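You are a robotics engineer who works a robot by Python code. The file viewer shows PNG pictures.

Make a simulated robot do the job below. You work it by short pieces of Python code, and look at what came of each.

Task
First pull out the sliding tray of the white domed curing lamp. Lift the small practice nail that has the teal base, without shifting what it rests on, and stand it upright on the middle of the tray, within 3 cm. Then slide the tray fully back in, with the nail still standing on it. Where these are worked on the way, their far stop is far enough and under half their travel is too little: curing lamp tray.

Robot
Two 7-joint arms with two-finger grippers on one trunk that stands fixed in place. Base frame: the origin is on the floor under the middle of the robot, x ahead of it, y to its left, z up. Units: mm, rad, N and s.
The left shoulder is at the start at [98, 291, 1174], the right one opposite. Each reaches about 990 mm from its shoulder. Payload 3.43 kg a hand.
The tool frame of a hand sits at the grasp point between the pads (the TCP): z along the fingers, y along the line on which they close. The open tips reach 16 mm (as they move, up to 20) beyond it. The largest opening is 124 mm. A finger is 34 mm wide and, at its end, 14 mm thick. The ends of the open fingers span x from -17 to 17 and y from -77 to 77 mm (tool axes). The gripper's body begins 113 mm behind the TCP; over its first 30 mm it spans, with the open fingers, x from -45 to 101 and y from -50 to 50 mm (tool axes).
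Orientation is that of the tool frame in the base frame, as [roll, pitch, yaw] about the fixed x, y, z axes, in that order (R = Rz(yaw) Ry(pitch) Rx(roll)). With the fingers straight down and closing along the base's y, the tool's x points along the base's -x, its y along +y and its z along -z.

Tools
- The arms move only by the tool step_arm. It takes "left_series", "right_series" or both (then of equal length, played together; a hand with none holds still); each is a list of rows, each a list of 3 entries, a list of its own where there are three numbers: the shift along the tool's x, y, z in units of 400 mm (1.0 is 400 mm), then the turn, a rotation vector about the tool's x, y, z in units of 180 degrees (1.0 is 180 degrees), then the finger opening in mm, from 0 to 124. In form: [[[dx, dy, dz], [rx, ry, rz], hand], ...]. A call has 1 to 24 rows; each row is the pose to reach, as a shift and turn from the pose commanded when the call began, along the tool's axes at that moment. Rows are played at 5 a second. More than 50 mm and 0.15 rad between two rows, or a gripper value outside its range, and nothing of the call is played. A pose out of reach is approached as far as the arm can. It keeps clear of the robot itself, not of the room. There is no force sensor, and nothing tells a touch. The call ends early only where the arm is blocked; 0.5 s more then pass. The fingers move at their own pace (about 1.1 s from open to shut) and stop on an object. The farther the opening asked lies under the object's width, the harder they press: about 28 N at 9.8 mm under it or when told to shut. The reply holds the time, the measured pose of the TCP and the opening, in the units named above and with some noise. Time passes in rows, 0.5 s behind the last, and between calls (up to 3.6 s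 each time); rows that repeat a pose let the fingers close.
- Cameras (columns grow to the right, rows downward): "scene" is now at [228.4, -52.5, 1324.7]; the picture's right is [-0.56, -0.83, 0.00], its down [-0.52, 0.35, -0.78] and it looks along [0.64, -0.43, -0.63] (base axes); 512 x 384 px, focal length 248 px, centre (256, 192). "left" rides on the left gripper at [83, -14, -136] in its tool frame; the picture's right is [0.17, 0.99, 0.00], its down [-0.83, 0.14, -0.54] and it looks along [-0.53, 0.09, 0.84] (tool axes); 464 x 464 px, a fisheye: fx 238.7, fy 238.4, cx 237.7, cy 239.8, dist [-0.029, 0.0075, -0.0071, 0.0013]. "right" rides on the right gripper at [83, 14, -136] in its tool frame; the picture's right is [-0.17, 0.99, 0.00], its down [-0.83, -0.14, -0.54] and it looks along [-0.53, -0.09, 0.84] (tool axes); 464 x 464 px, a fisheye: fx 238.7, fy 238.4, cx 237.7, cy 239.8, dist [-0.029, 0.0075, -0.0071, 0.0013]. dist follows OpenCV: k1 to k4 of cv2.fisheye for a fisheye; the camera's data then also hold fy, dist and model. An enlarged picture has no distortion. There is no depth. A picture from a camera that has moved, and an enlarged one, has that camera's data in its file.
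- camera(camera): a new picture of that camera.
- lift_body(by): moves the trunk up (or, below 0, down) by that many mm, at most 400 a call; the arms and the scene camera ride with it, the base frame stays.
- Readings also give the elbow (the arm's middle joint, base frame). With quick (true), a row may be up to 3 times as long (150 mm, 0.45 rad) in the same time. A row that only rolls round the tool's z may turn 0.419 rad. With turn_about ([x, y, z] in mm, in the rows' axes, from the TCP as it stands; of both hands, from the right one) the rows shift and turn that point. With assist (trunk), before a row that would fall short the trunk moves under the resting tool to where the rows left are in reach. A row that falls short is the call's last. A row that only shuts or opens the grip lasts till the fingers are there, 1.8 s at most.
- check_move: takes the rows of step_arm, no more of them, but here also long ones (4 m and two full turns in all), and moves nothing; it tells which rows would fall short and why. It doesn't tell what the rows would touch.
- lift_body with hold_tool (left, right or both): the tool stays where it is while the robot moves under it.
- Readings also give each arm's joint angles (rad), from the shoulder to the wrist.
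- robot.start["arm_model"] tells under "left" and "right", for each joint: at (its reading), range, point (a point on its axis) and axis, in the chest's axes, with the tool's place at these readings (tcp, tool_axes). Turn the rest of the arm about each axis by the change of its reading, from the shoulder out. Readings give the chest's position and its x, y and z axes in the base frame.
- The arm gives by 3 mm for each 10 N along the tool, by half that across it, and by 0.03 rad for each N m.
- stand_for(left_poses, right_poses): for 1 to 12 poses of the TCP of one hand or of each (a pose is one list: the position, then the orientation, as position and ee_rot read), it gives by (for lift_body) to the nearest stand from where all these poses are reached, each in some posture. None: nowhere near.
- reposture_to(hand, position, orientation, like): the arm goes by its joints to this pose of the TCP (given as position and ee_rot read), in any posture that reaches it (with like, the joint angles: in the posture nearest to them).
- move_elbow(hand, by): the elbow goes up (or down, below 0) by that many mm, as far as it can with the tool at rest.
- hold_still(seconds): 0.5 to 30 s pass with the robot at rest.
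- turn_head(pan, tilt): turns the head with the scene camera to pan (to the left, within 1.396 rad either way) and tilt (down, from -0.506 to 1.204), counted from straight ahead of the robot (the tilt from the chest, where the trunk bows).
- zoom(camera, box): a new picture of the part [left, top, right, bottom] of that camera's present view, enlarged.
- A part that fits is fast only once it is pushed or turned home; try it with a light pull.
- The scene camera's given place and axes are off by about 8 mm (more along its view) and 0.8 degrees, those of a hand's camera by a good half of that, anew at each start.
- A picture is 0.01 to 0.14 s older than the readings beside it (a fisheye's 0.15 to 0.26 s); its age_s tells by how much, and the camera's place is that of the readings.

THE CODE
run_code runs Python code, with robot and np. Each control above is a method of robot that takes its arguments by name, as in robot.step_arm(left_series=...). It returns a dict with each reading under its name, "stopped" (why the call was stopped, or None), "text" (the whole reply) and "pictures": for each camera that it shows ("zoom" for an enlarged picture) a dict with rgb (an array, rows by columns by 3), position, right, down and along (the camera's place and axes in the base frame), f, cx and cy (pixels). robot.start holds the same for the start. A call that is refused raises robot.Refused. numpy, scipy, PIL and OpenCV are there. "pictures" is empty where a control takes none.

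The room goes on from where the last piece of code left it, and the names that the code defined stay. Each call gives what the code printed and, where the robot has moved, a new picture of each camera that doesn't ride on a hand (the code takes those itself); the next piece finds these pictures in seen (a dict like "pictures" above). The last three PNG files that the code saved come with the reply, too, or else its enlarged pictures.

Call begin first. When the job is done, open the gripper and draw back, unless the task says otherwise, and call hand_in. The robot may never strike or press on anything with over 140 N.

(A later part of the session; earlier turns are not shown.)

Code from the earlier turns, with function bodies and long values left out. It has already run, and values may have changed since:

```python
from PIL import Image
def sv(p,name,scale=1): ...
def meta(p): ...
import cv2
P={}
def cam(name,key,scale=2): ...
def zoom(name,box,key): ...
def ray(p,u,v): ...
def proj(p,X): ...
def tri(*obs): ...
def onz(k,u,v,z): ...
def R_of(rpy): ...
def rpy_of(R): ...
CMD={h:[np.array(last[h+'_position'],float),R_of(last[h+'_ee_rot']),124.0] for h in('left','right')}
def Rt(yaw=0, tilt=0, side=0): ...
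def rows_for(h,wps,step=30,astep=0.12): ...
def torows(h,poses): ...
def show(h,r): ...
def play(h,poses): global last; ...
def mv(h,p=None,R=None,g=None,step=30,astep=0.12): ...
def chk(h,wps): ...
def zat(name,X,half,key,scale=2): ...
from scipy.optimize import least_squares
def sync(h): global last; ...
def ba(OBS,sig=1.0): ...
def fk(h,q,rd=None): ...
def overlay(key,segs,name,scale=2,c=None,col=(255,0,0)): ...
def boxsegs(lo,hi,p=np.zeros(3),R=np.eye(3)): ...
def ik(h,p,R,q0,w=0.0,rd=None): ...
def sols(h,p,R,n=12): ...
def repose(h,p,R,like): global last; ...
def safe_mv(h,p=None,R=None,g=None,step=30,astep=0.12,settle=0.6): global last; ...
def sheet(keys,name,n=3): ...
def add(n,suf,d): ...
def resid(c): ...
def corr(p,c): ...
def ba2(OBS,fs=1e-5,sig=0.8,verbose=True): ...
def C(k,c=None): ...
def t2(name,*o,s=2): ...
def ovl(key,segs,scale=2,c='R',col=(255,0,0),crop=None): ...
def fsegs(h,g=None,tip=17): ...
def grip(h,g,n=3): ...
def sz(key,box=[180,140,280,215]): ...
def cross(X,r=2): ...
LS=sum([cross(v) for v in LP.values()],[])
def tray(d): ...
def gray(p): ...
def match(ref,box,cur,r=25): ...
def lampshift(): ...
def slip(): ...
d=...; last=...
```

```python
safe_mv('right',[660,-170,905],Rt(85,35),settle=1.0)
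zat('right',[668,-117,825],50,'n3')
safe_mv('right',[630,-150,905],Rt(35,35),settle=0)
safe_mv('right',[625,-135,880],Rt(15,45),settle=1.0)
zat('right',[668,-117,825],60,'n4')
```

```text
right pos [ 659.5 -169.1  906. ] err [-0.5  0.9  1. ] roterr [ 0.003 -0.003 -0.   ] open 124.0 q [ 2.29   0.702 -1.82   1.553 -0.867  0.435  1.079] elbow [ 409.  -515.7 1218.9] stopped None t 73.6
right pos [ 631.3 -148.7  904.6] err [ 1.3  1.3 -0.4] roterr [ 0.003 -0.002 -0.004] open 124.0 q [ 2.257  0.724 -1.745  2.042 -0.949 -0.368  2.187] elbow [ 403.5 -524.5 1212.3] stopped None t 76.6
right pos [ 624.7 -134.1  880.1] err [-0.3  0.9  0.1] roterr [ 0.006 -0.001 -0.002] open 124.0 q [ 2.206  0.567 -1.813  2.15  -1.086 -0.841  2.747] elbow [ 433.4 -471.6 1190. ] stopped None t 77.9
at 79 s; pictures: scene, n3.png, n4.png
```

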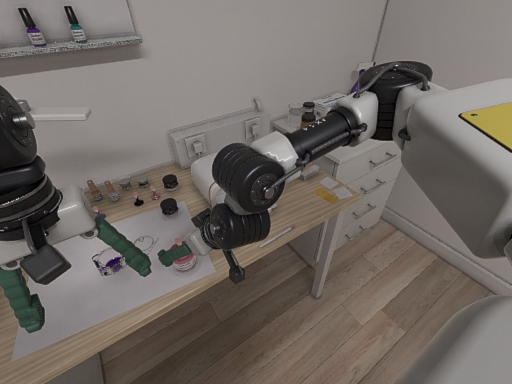

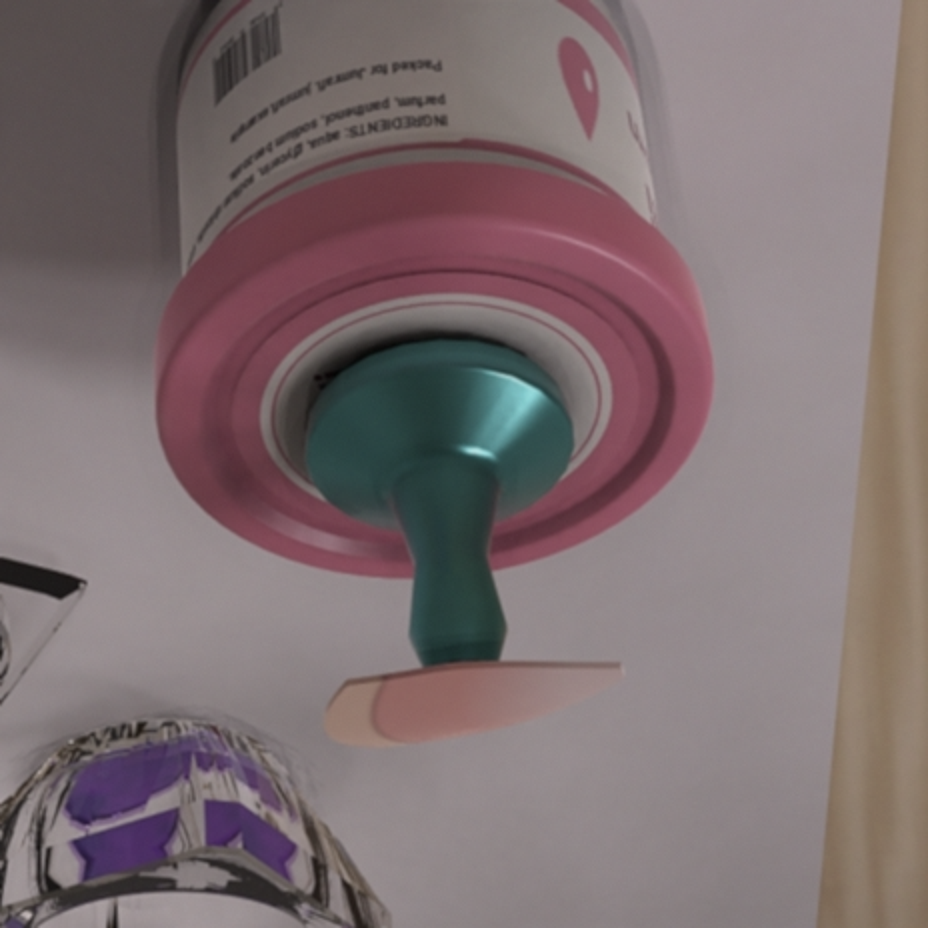

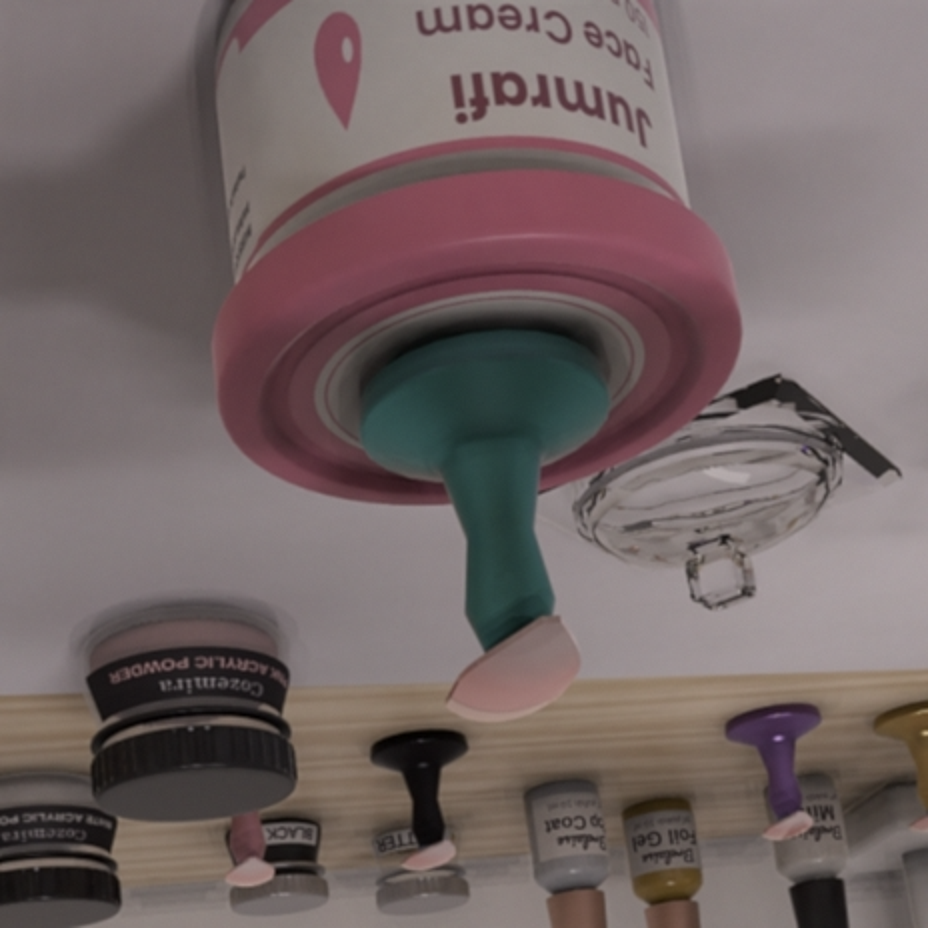

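```python
t2('tip point',('n1',585,575),('n2',590,593),('n3',622,668),('n4',548,617))
t2('tip rear R',('n1',358,694),('n2',401,711),('n3',347,681),('n4',447,703))
t2('bulge c',('n1',457,600),('n2',494,610),('n3',459,634),('n4',510,606))
t2('waist c',('n1',447,548),('n2',486,548),('n3',451,562),('n4',502,541))
t2('stem foot c',('n1',436,495),('n2',477,482),('n3',445,492),('n4',490,460))
t2('drop tip',('n1',428,143),('n2',420,115),('n3',590,139),('n4',347,130))
def fitcircle(obs,x0):
    # points on the picture of a level circle
    def res(x):
        r=[]
        for k,pts in obs.items():
            for u,v in pts:
                X=onz(C(k),u/2,v/2,x[2]); r.append(np.hypot(X[0]-x[0],X[1]-x[1])-x[3])
        return r
    s=least_squares(res,x0); print(s.x,np.std(s.fun)); return s.x
print('sticker ring'); fitcircle({'n1':[(254,445),(440,302),(590,410),(300,525),(560,478),(320,342)],'n2':[(297,425),(480,290),(636,395),(340,492),(608,453),(370,318)],'n3':[(260,420),(440,293),(612,395),(300,480),(585,455),(330,321)],'n4':[(315,390),(505,290),(645,355),(350,440),(620,404),(390,316)]},[668,-117,812,20])
print('foot bottom'); fitcircle({'n1':[(440,347),(340,383),(520,375)],'n2':[(480,336),(380,365),(560,358)],'n3':[(440,339),(345,369),(530,360)],'n4':[(505,329),(400,353),(580,345)]},[668,-117,812,16])
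print('foot top edge'); fitcircle({'n1':[(460,369),(299,462),(350,540),(555,445),(520,512)],'n2':[(490,360),(341,452),(385,512),(599,428),(560,492)],'n3':[(480,369),(306,450),(350,513),(573,440),(530,497)],'n4':[(360,425),(400,472),(609,398),(570,448)]},[668,-117,815,16])
def circ(c,z,r,n=24):
    a=np.linspace(0,2*np.pi,n+1); Q=np.c_[c[0]+r*np.cos(a),c[1]+r*np.sin(a),z+0*a]; return list(zip(Q[:-1],Q[1:]))
for k,pts in {'n3':[(410,636),(507,630),(413,565),(490,560),(390,495),(500,488)],'n4':[(465,610),(554,600),(466,545),(537,537),(441,463),(541,453)]}.items():
    q=P[C(k)]
    for i in (0,2,4):
        w=np.hypot(pts[i][0]-pts[i+1][0],pts[i][1]-pts[i+1][1])/2
        print(k,w/q['f']*((np.array([667,-116,835])-q['position'])@q['along']))
```

```text
tip point [ 651.533 -110.18   843.22 ] [0.772 0.555 0.25  0.11 ]
tip rear R [ 682.446 -117.545  842.13 ] [0.941 0.305 0.147 0.627]
bulge c [ 669.923 -110.399  833.708] [1.64  0.348 0.64  0.853]
waist c [ 670.067 -110.204  824.167] [1.301 0.406 0.088 1.173]
stem foot c [ 670.221 -109.828  813.368] [0.779 0.298 0.207 0.33 ]
drop tip [ 645.181 -127.943  781.831] [0.681 0.302 0.383 0.595]
sticker ring
[ 670.247 -109.906  802.048   21.987] 0.6144887647149457
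foot bottom
[ 670.447 -110.445  804.092   16.353] 0.32694267860872067
foot top edge
[ 670.467 -110.014  807.632   16.416] 0.5459217810648966
n3 11.309212807147082
n3 8.979162067896423
n3 12.826307903991694
n4 11.324102901635937
n4 9.034152600287177
n4 12.707210839555522
at 79 s; pictures: none, as the robot has not moved
```

```python
qn=np.array(last['right_joint angles'])
for yaw in (0,5,10):
  for tl in (5,15,25):
    q,e,m=ik('right',np.array([670,-110,837.]),Rt(yaw,tl),qn,3.0); q2,e2,m2=ik('right',np.array([784,-375,795.]),Rt(yaw,tl),qn,3.0)
    print(yaw,tl,q,'%.1f %.2f'%(e,m),fk('right',q)[2][3].round(),'| %.1f %.2f'%(e2,m2))
chk('right',[([640,-130,910],Rt(10,25),None),([665,-110,900],Rt(0,12),None),([670,-110,837],Rt(0,12),None)])
safe_mv('right',[640,-135,910],Rt(12,25),g=14,settle=1.5)
zoom('right',[170,170,300,330],'f1'); sv(P['f1'],'f1.png',2)
cam('left','l1')
```

```text
0 5 [ 2.319  0.169 -1.942  1.314 -1.237  0.154  2.729] 0.1 0.23 [ 478. -325. 1230.] | 0.1 0.29
0 15 [ 2.286  0.247 -1.869  1.512 -1.231 -0.117  2.836] 0.1 0.17 [ 475. -354. 1219.] | 0.0 0.32
0 25 [ 2.243  0.293 -1.832  1.667 -1.236 -0.376  2.926] 0.1 0.08 [ 473. -371. 1204.] | 0.0 0.40
5 5 [ 2.323  0.174 -1.949  1.32  -1.225  0.16   2.645] 0.1 0.24 [ 478. -327. 1231.] | 0.1 0.30
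5 15 [ 2.283  0.265 -1.864  1.523 -1.212 -0.115  2.742] 0.1 0.25 [ 474. -361. 1218.] | 0.0 0.33
5 25 [ 2.228  0.327 -1.81   1.683 -1.21  -0.381  2.812] 0.1 0.19 [ 471. -384. 1198.] | 0.0 0.42
10 5 [ 2.327  0.178 -1.955  1.326 -1.213  0.166  2.56 ] 0.0 0.25 [ 477. -329. 1232.] | 0.1 0.31
10 15 [ 2.28   0.283 -1.859  1.532 -1.195 -0.111  2.645] 0.1 0.27 [ 473. -367. 1217.] | 0.0 0.34
10 25 [ 2.212  0.36  -1.788  1.696 -1.183 -0.379  2.695] 0.1 0.28 [ 467. -396. 1193.] | 0.0 0.44
every row is in reach
right pos [ 640.4 -134.3  909.5] err [ 0.4  0.7 -0.5] roterr [ 0.001  0.006 -0.001] open 30.3 q [ 2.356  0.45  -1.756  1.88  -1.269 -0.271  2.775] elbow [ 450.5 -430.4 1246.1] stopped None t 79.9
at 81 s; pictures: scene, f1.png, l1.png
```

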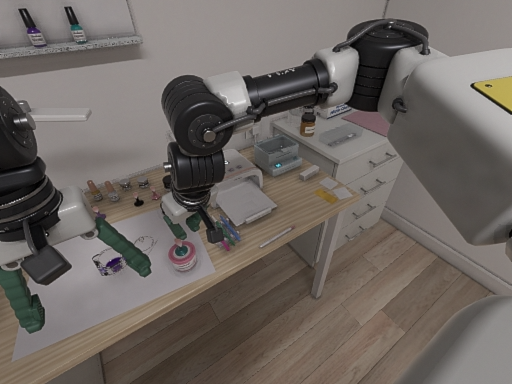

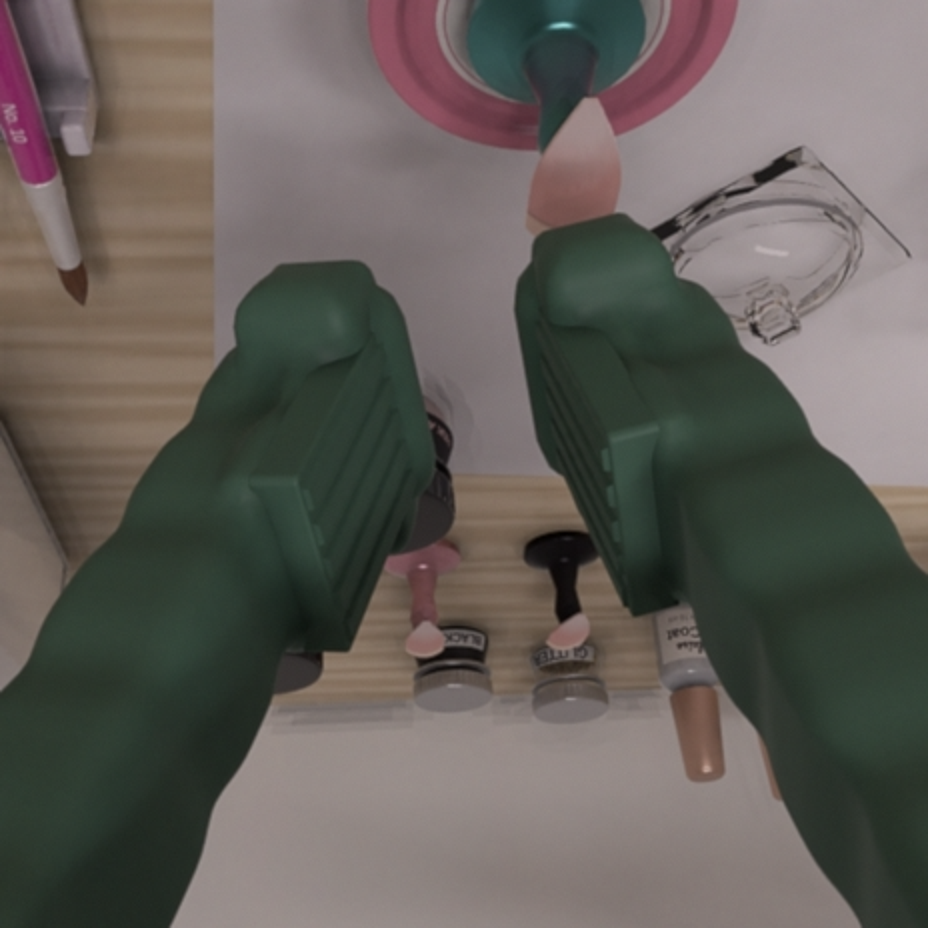

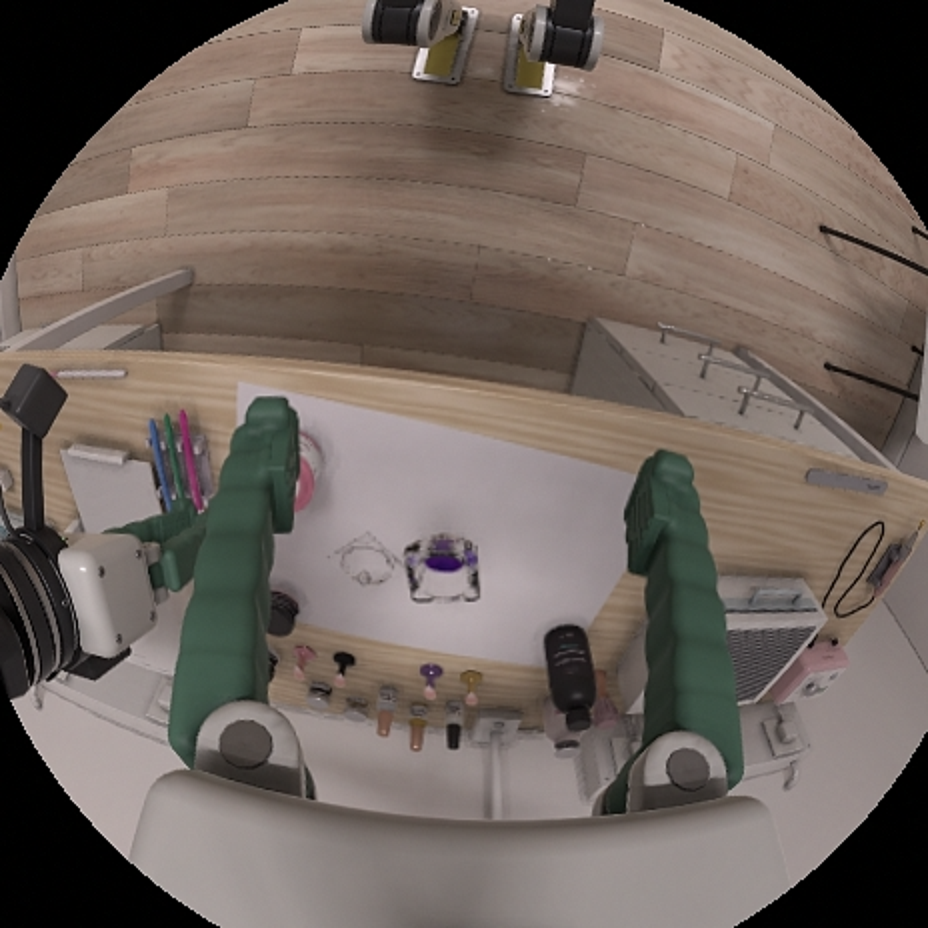

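```python
NC=np.array([670.2,-110.2])
def nailsegs(c=NC,z0=803.5):
    return circ(c,z0,16.4)+circ(c,z0+3.6,16.4)+circ(c,z0+20.5,4.5,12)+circ(c,z0+30.3,5.65,12)+[(np.r_[c,z0],np.r_[c,z0+43])]+cross([c[0]-18.7,c[1],z0+39.7],1)
r=safe_mv('right',[667.5,-110.2,885],Rt(0,10),g=44,step=15,settle=1.0)
zoom('right',[180,140,320,290],'p1')
pp=np.array(last['right_position']);RR=R_of(last['right_ee_rot'])
mid=[(pp+RR@[-17,0,16],pp+RR@[17,0,16]),(pp+RR@[0,0,-16],pp+RR@[0,0,70])]
Image.fromarray(ovl('p1',nailsegs()+mid,2.5)).save('o1.png')
zat('scene',[670,-110,830],30,'sp3')
```

```text
right pos [ 667.4 -110.5  885.6] err [-0.1 -0.3  0.6] roterr [ 0.     0.003 -0.004] open 43.9 q [ 2.388  0.213 -1.89   1.442 -1.272  0.091  2.806] elbow [ 473.9 -342.2 1258. ] stopped None t 82.5
at 84 s; pictures: scene, p1.png, o1.png, sp3.png
```

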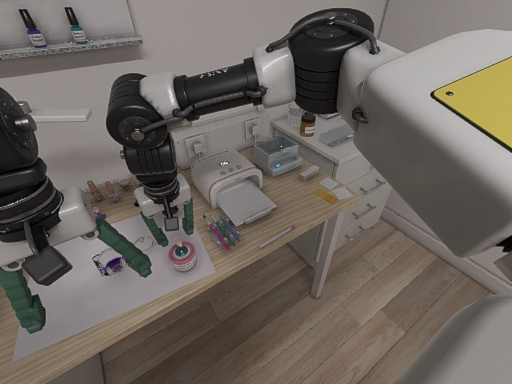

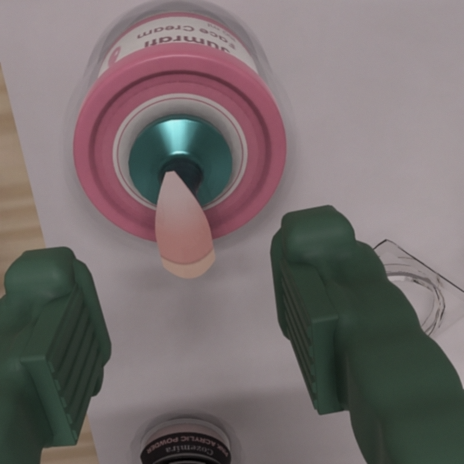

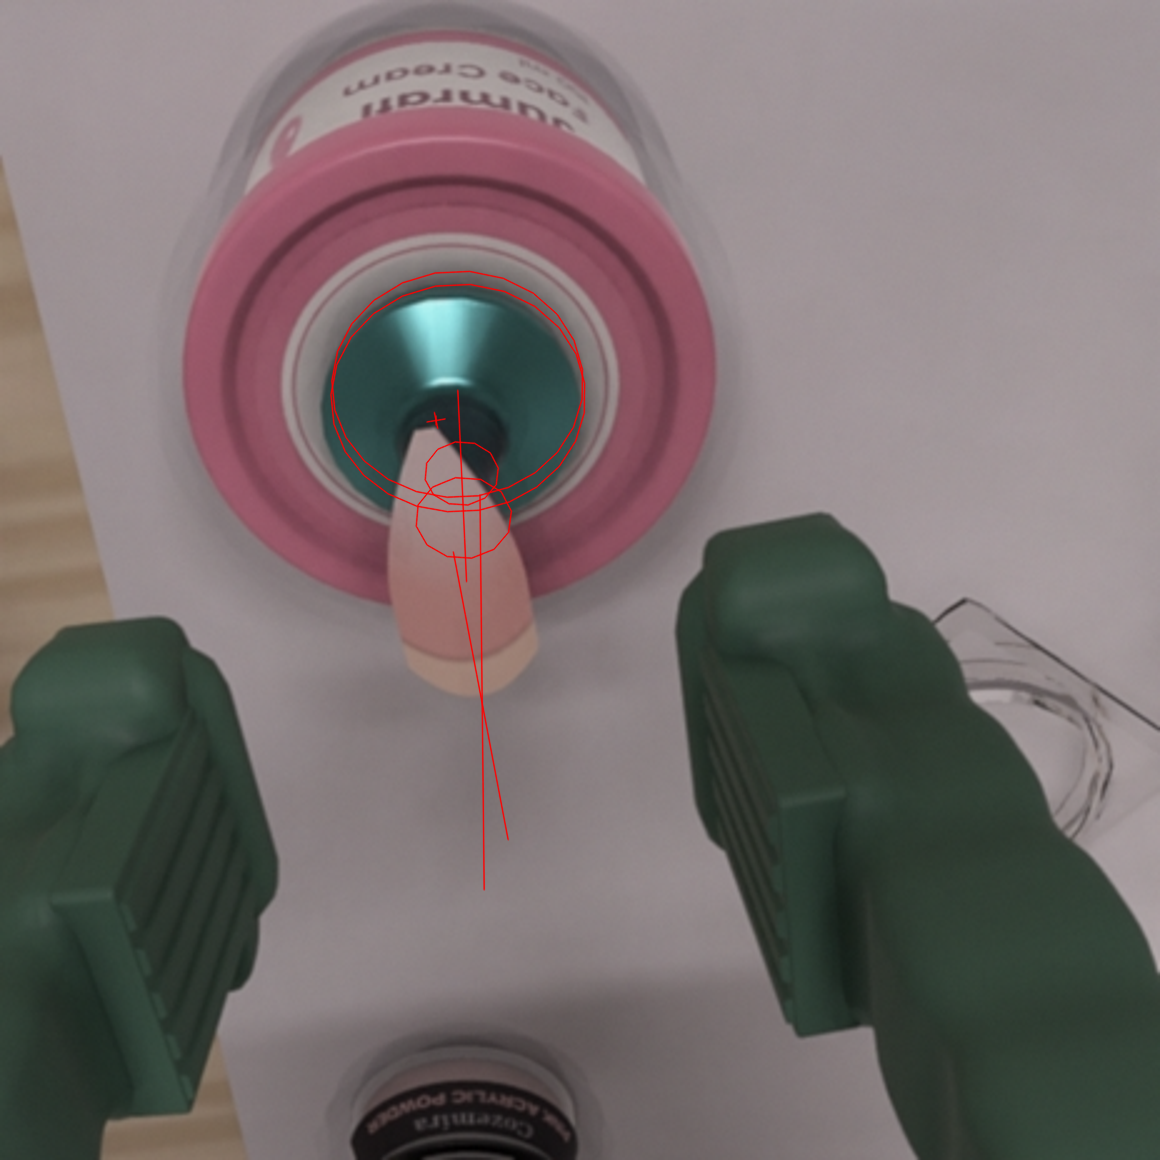

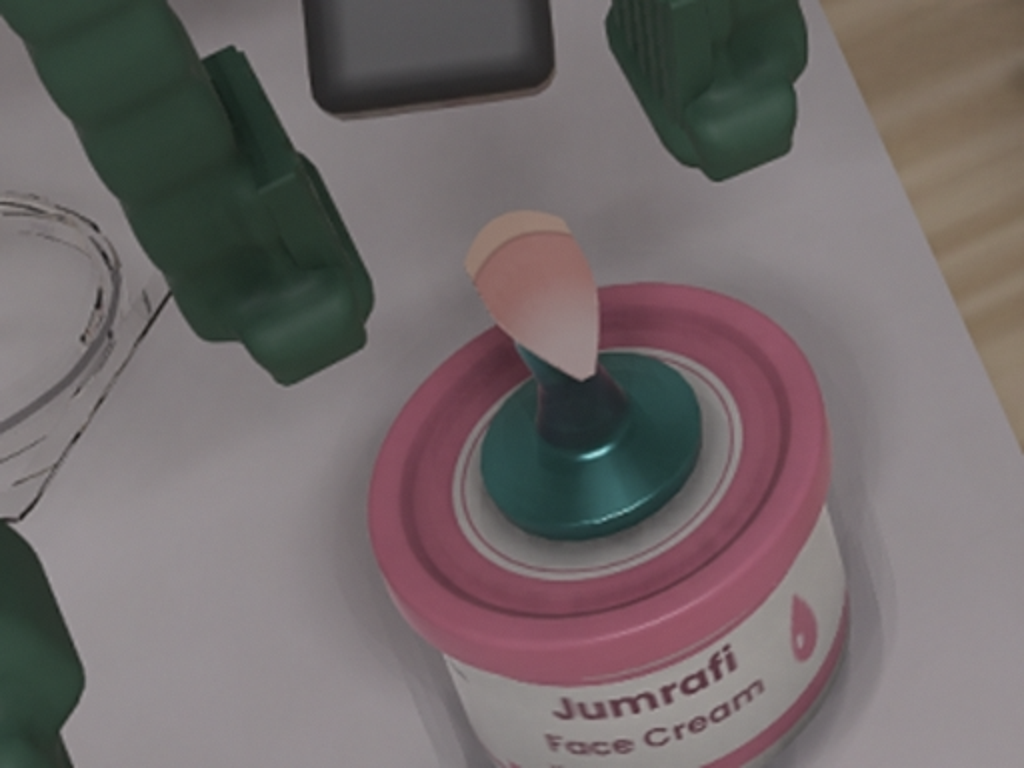

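```python
r=safe_mv('right',[668.3,-110.5,839],Rt(0,10),g=36,step=7,settle=1.0)
zoom('right',[190,170,300,290],'p2')
pp=np.array(last['right_position']);RR=R_of(last['right_ee_rot'])
mid=[(pp+RR@[-17,0,16],pp+RR@[17,0,16]),(pp+RR@[0,0,-16],pp+RR@[0,0,16])]
Image.fromarray(ovl('p2',nailsegs()+mid,2.5)).save('o1.png')
zoom('scene',[152,222,212,267],'sp4'); sv(P['sp4'],'sp4.png',2)
```

```text
right pos [ 667.9 -108.9  838.7] err [-0.4  1.6 -0.3] roterr [-0.002 -0.001 -0.002] open 35.4 q [ 2.33   0.201 -1.951  1.429 -1.192  0.042  2.81 ] elbow [ 473.6 -339.6 1236.6] stopped None t 85.5
at 87 s; pictures: scene, p2.png, o1.png, sp4.png
```

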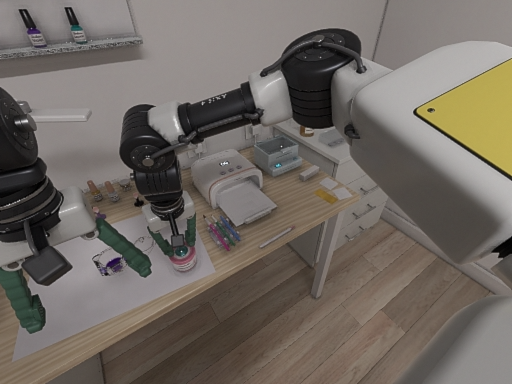

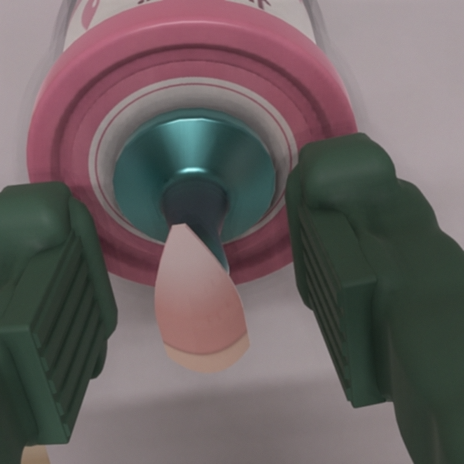

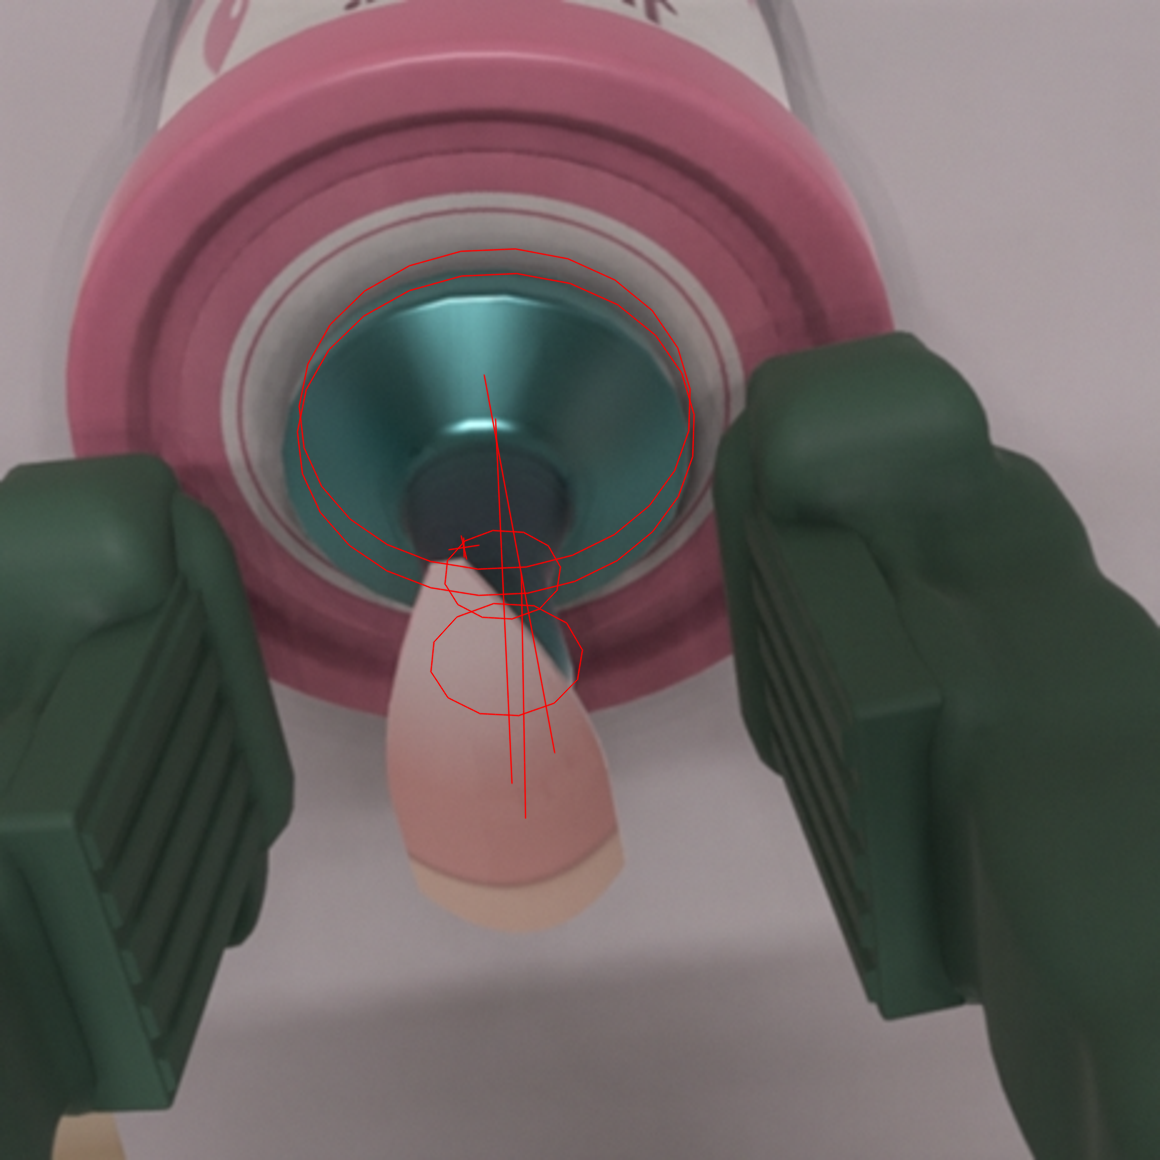

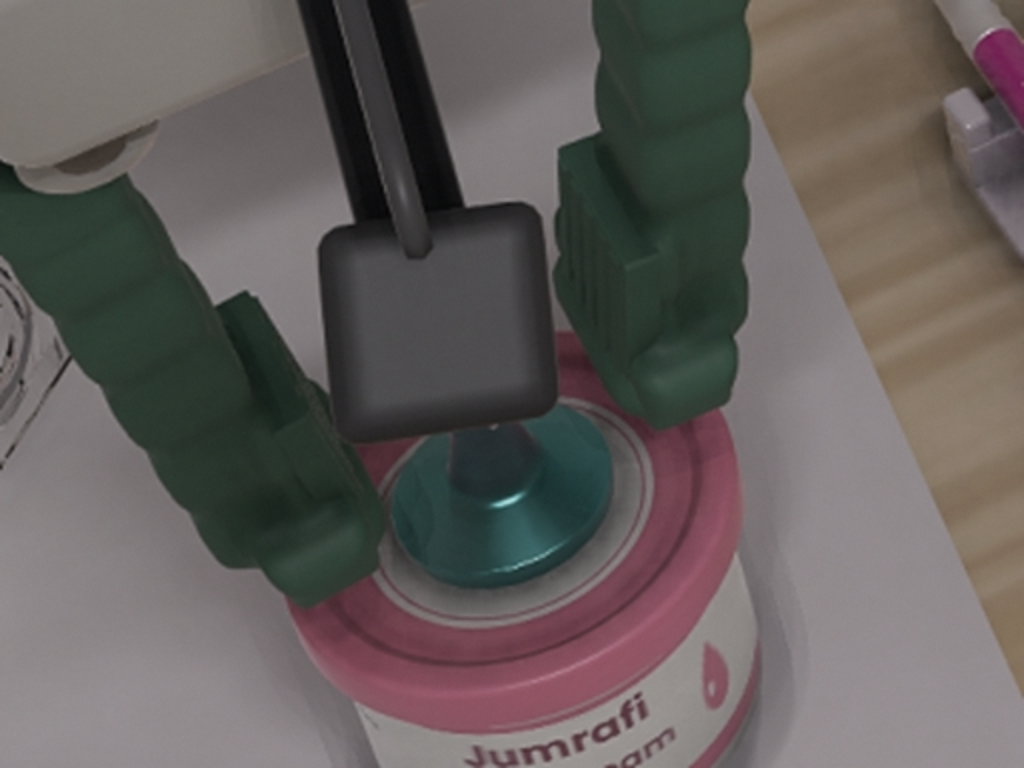

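```python
mv('right',[668.8,-112,839],g=28,step=7); last=robot.hold_still(seconds=0.6); show('right',last)
grip('right',20,3)
zoom('right',[190,170,300,290],'p3')
p,R,_=CMD['right']
play('right',[(p,R,g) for g in (16,12,8,3,3,3,3)]); last=robot.hold_still(seconds=0.6); show('right',last)
zoom('right',[190,170,300,290],'p4')
zoom('scene',[152,222,212,267],'sp5'); sv(P['sp5'],'sp5.png',2)
sv(P['p3'],'p3.png',2);sv(P['p4'],'p4.png',2)
```

```text
right pos [ 669.6 -111.5  838.7] err [ 0.8  0.5 -0.3] roterr [-0.002 -0.003 -0.002] open 27.4 q [ 2.332  0.204 -1.95   1.431 -1.192  0.042  2.808] elbow [ 474.  -340.3 1239. ] stopped None t 87.2
right pos [ 669.6 -111.5  838.7] err [ 0.8  0.5 -0.3] roterr [-0.002 -0.003 -0.002] open 27.4 q [ 2.332  0.204 -1.95   1.431 -1.192  0.042  2.808] elbow [ 474.  -340.3 1239. ] stopped None t 87.8
right pos [ 669.6 -111.5  838.7] err [ 0.8  0.5 -0.3] roterr [-0.002 -0.003 -0.002] open 19.6 q [ 2.332  0.204 -1.95   1.431 -1.192  0.042  2.808] elbow [ 474.  -340.3 1239. ] stopped None t 88.8
right pos [ 669.6 -111.4  838.3] err [ 0.8  0.6 -0.7] roterr [-0.002 -0.003 -0.002] open 10.7 q [ 2.33   0.204 -1.95   1.431 -1.192  0.042  2.808] elbow [ 474.  -340.3 1239. ] stopped None t 90.6
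right pos [ 669.6 -111.4  838.3] err [ 0.8  0.6 -0.7] roterr [-0.002 -0.003 -0.002] open 10.7 q [ 2.33   0.204 -1.95   1.431 -1.192  0.042  2.808] elbow [ 474.  -340.3 1239. ] stopped None t 91.2
at 91 s; pictures: scene, sp5.png, p3.png, p4.png
```

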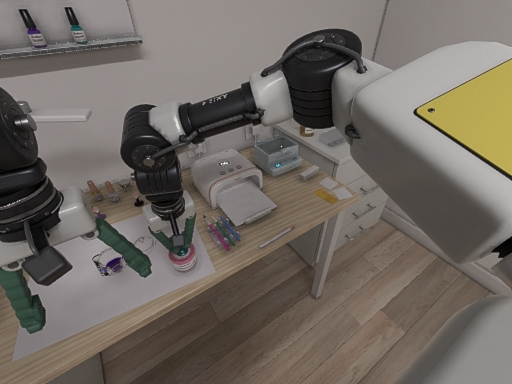

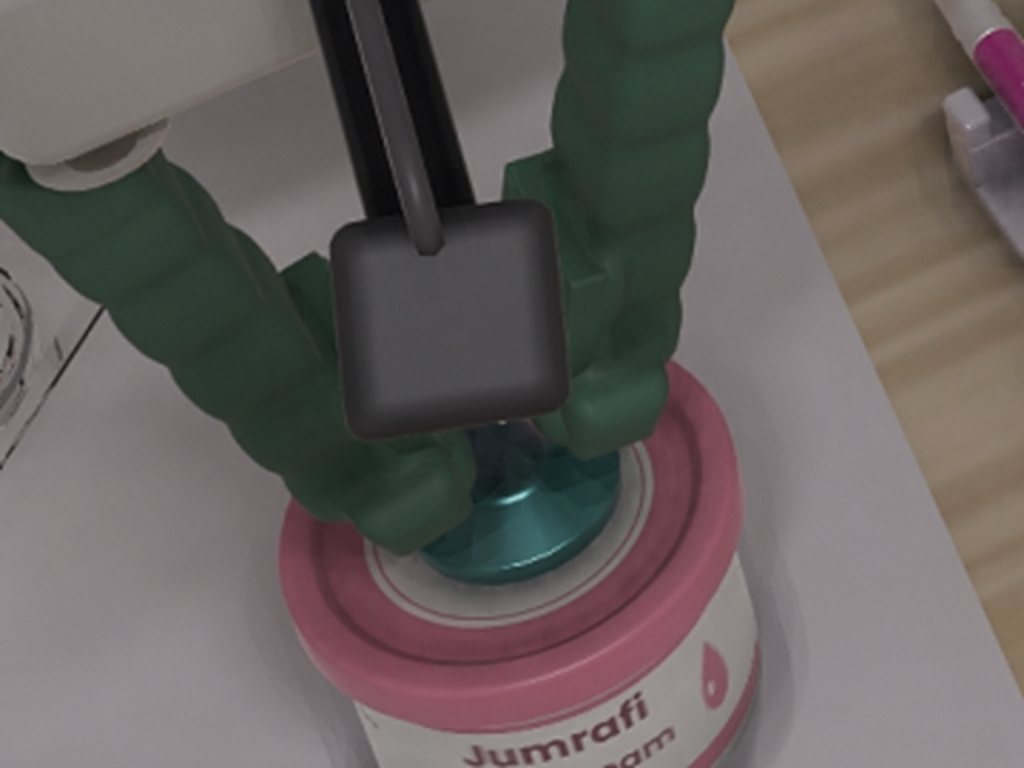

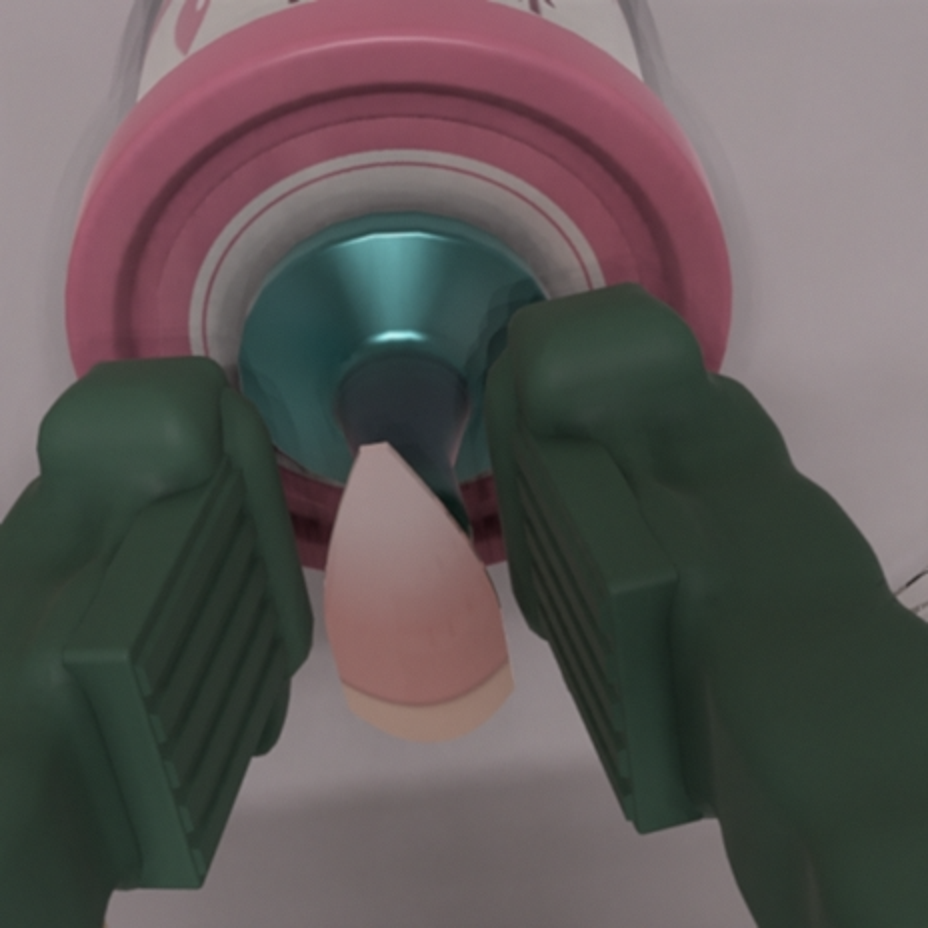

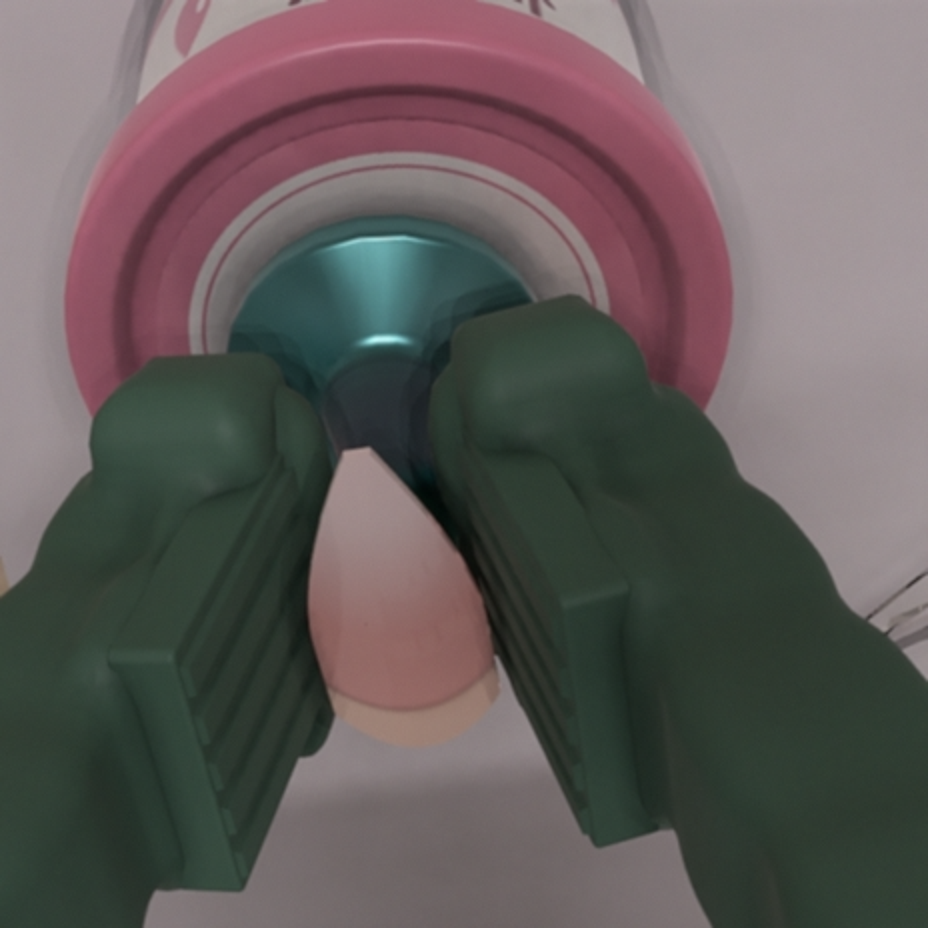

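```python
ZG=last['right_position'][2]
p,R,g=CMD['right']
play('right',[(p+[0,0,dz],R,g) for dz in (2,5,9,15,23,33,44,55,62)]); last=robot.hold_still(seconds=0.8); show('right',last)
zoom('right',[190,170,300,290],'p5'); sv(P['p5'],'p5.png',2)
print(match(P['p4'],(165,215,245,365),P['p5'],15),match(P['p4'],(130,112,250,175),P['p5'],15))
zoom('scene',[152,222,212,267],'sp6'); sv(P['sp6'],'sp6.png',2)
```

```text
right pos [ 668.5 -111.8  901.6] err [-0.3  0.2  0.6] roterr [-0.002 -0.003 -0.002] open 10.7 q [ 2.416  0.218 -1.885  1.452 -1.283  0.108  2.808] elbow [ 469.1 -345.1 1271.5] stopped None t 93.5
right pos [ 668.1 -111.4  901.2] err [-0.7  0.6  0.2] roterr [-0.002 -0.003 -0.002] open 10.7 q [ 2.416  0.218 -1.885  1.452 -1.283  0.106  2.81 ] elbow [ 468.9 -343.4 1271.7] stopped None t 94.3
(array([-0.135,  0.173]), 0.9944013953208923) (array([0.026, 0.038]), 0.9460034370422363)
at 94 s; pictures: scene, p5.png, sp6.png
```

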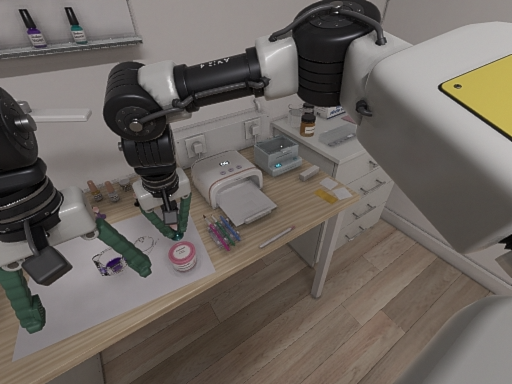

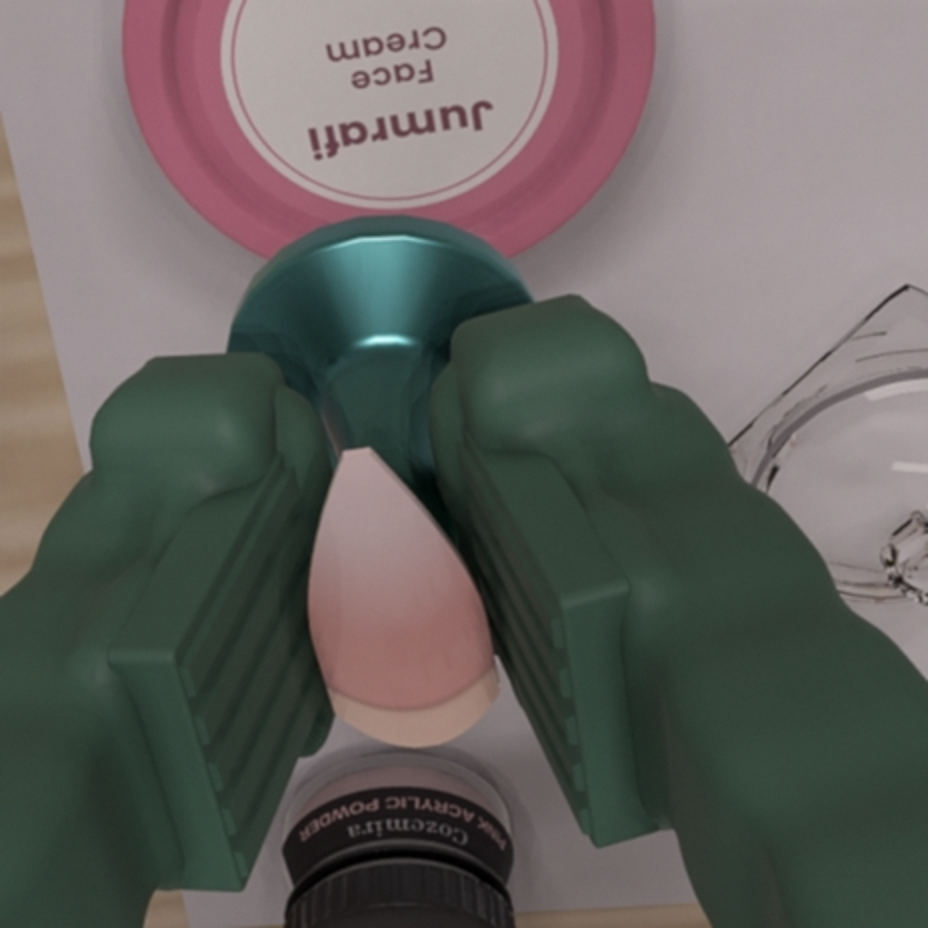

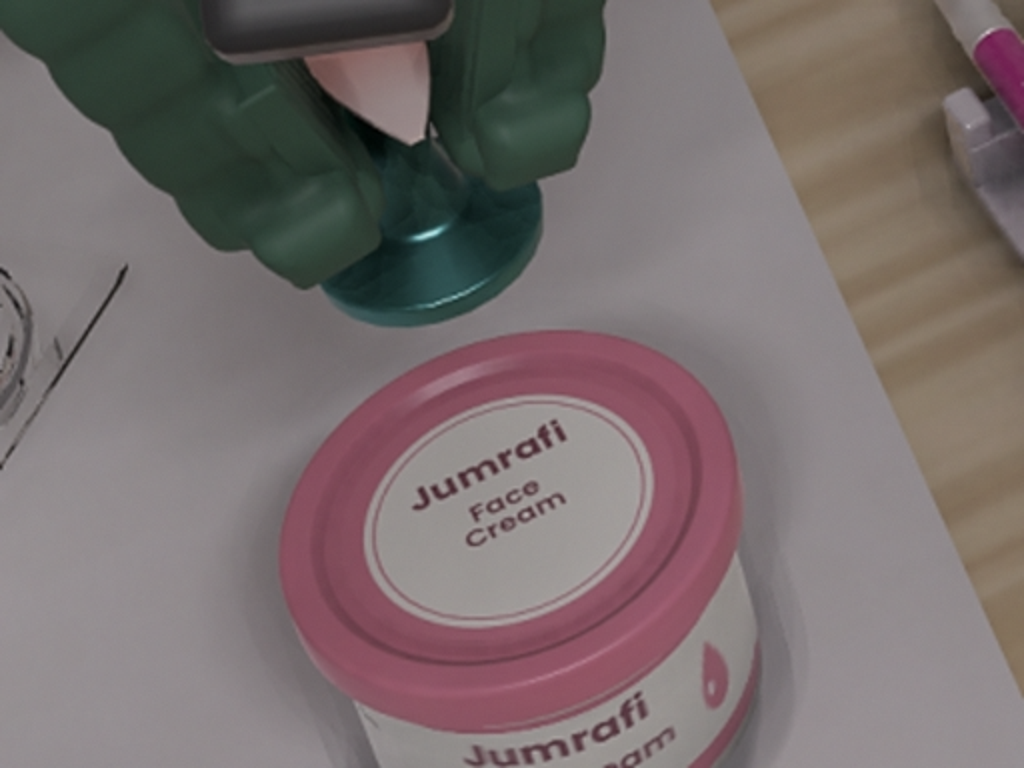

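```python
wp=[([740,-375,895],None,None),([781,-375,850],None,None),([781,-375,816],None,None)]
r=chk('right',wp+[([781,-375,795],None,None)])
if 'every row is in reach' in r['text']:
    play('right',rows_for('right',wp[:1],step=18)); play('right',rows_for('right',wp[1:],step=10))
    last=robot.hold_still(seconds=0.8); show('right',last)
    zoom('right',[190,170,300,290],'p6')
    print(match(P['p4'],(165,215,245,365),P['p6'],15),match(P['p4'],(130,112,250,175),P['p6'],15))
    zoom('right',[110,90,380,340],'p7')
    pp=np.array(last['right_position'])
    Image.fromarray(ovl('p7',tray(117)+LS+circ([784,-375],761,30)+cross([784,-375,761]),2.5)).save('o1.png')
    zat('scene',[784,-375,780],40,'sp7')
```

```text
every row is in reach
right pos [ 741.6 -375.   894.9] err [ 1.6  0.  -0.1] roterr [ 0.001 -0.001 -0.001] open 10.7 q [ 2.396  0.571 -2.025  1.189 -1.197  0.204  2.215] elbow [ 426.3 -474.8 1260.9] stopped None t 97.8
right pos [ 780.3 -374.9  816. ] err [-0.7  0.1  0. ] roterr [-0.003 -0.001 -0.002] open 10.7 q [ 2.225  0.433 -2.053  0.88  -1.091  0.246  2.101] elbow [ 455.9 -425.1 1200.6] stopped None t 100.5
right pos [ 780.4 -374.8  815.7] err [-0.6  0.2 -0.3] roterr [-0.002 -0.003 -0.002] open 10.7 q [ 2.225  0.433 -2.053  0.878 -1.091  0.246  2.101] elbow [ 457.3 -426.7 1202.8] stopped None t 101.3
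(array([-0.013, -0.033]), 0.9915299415588379) (array([4.007, 0.015]), 0.878274142742157)
at 101 s; pictures: scene, p7.png, o1.png, sp7.png
```

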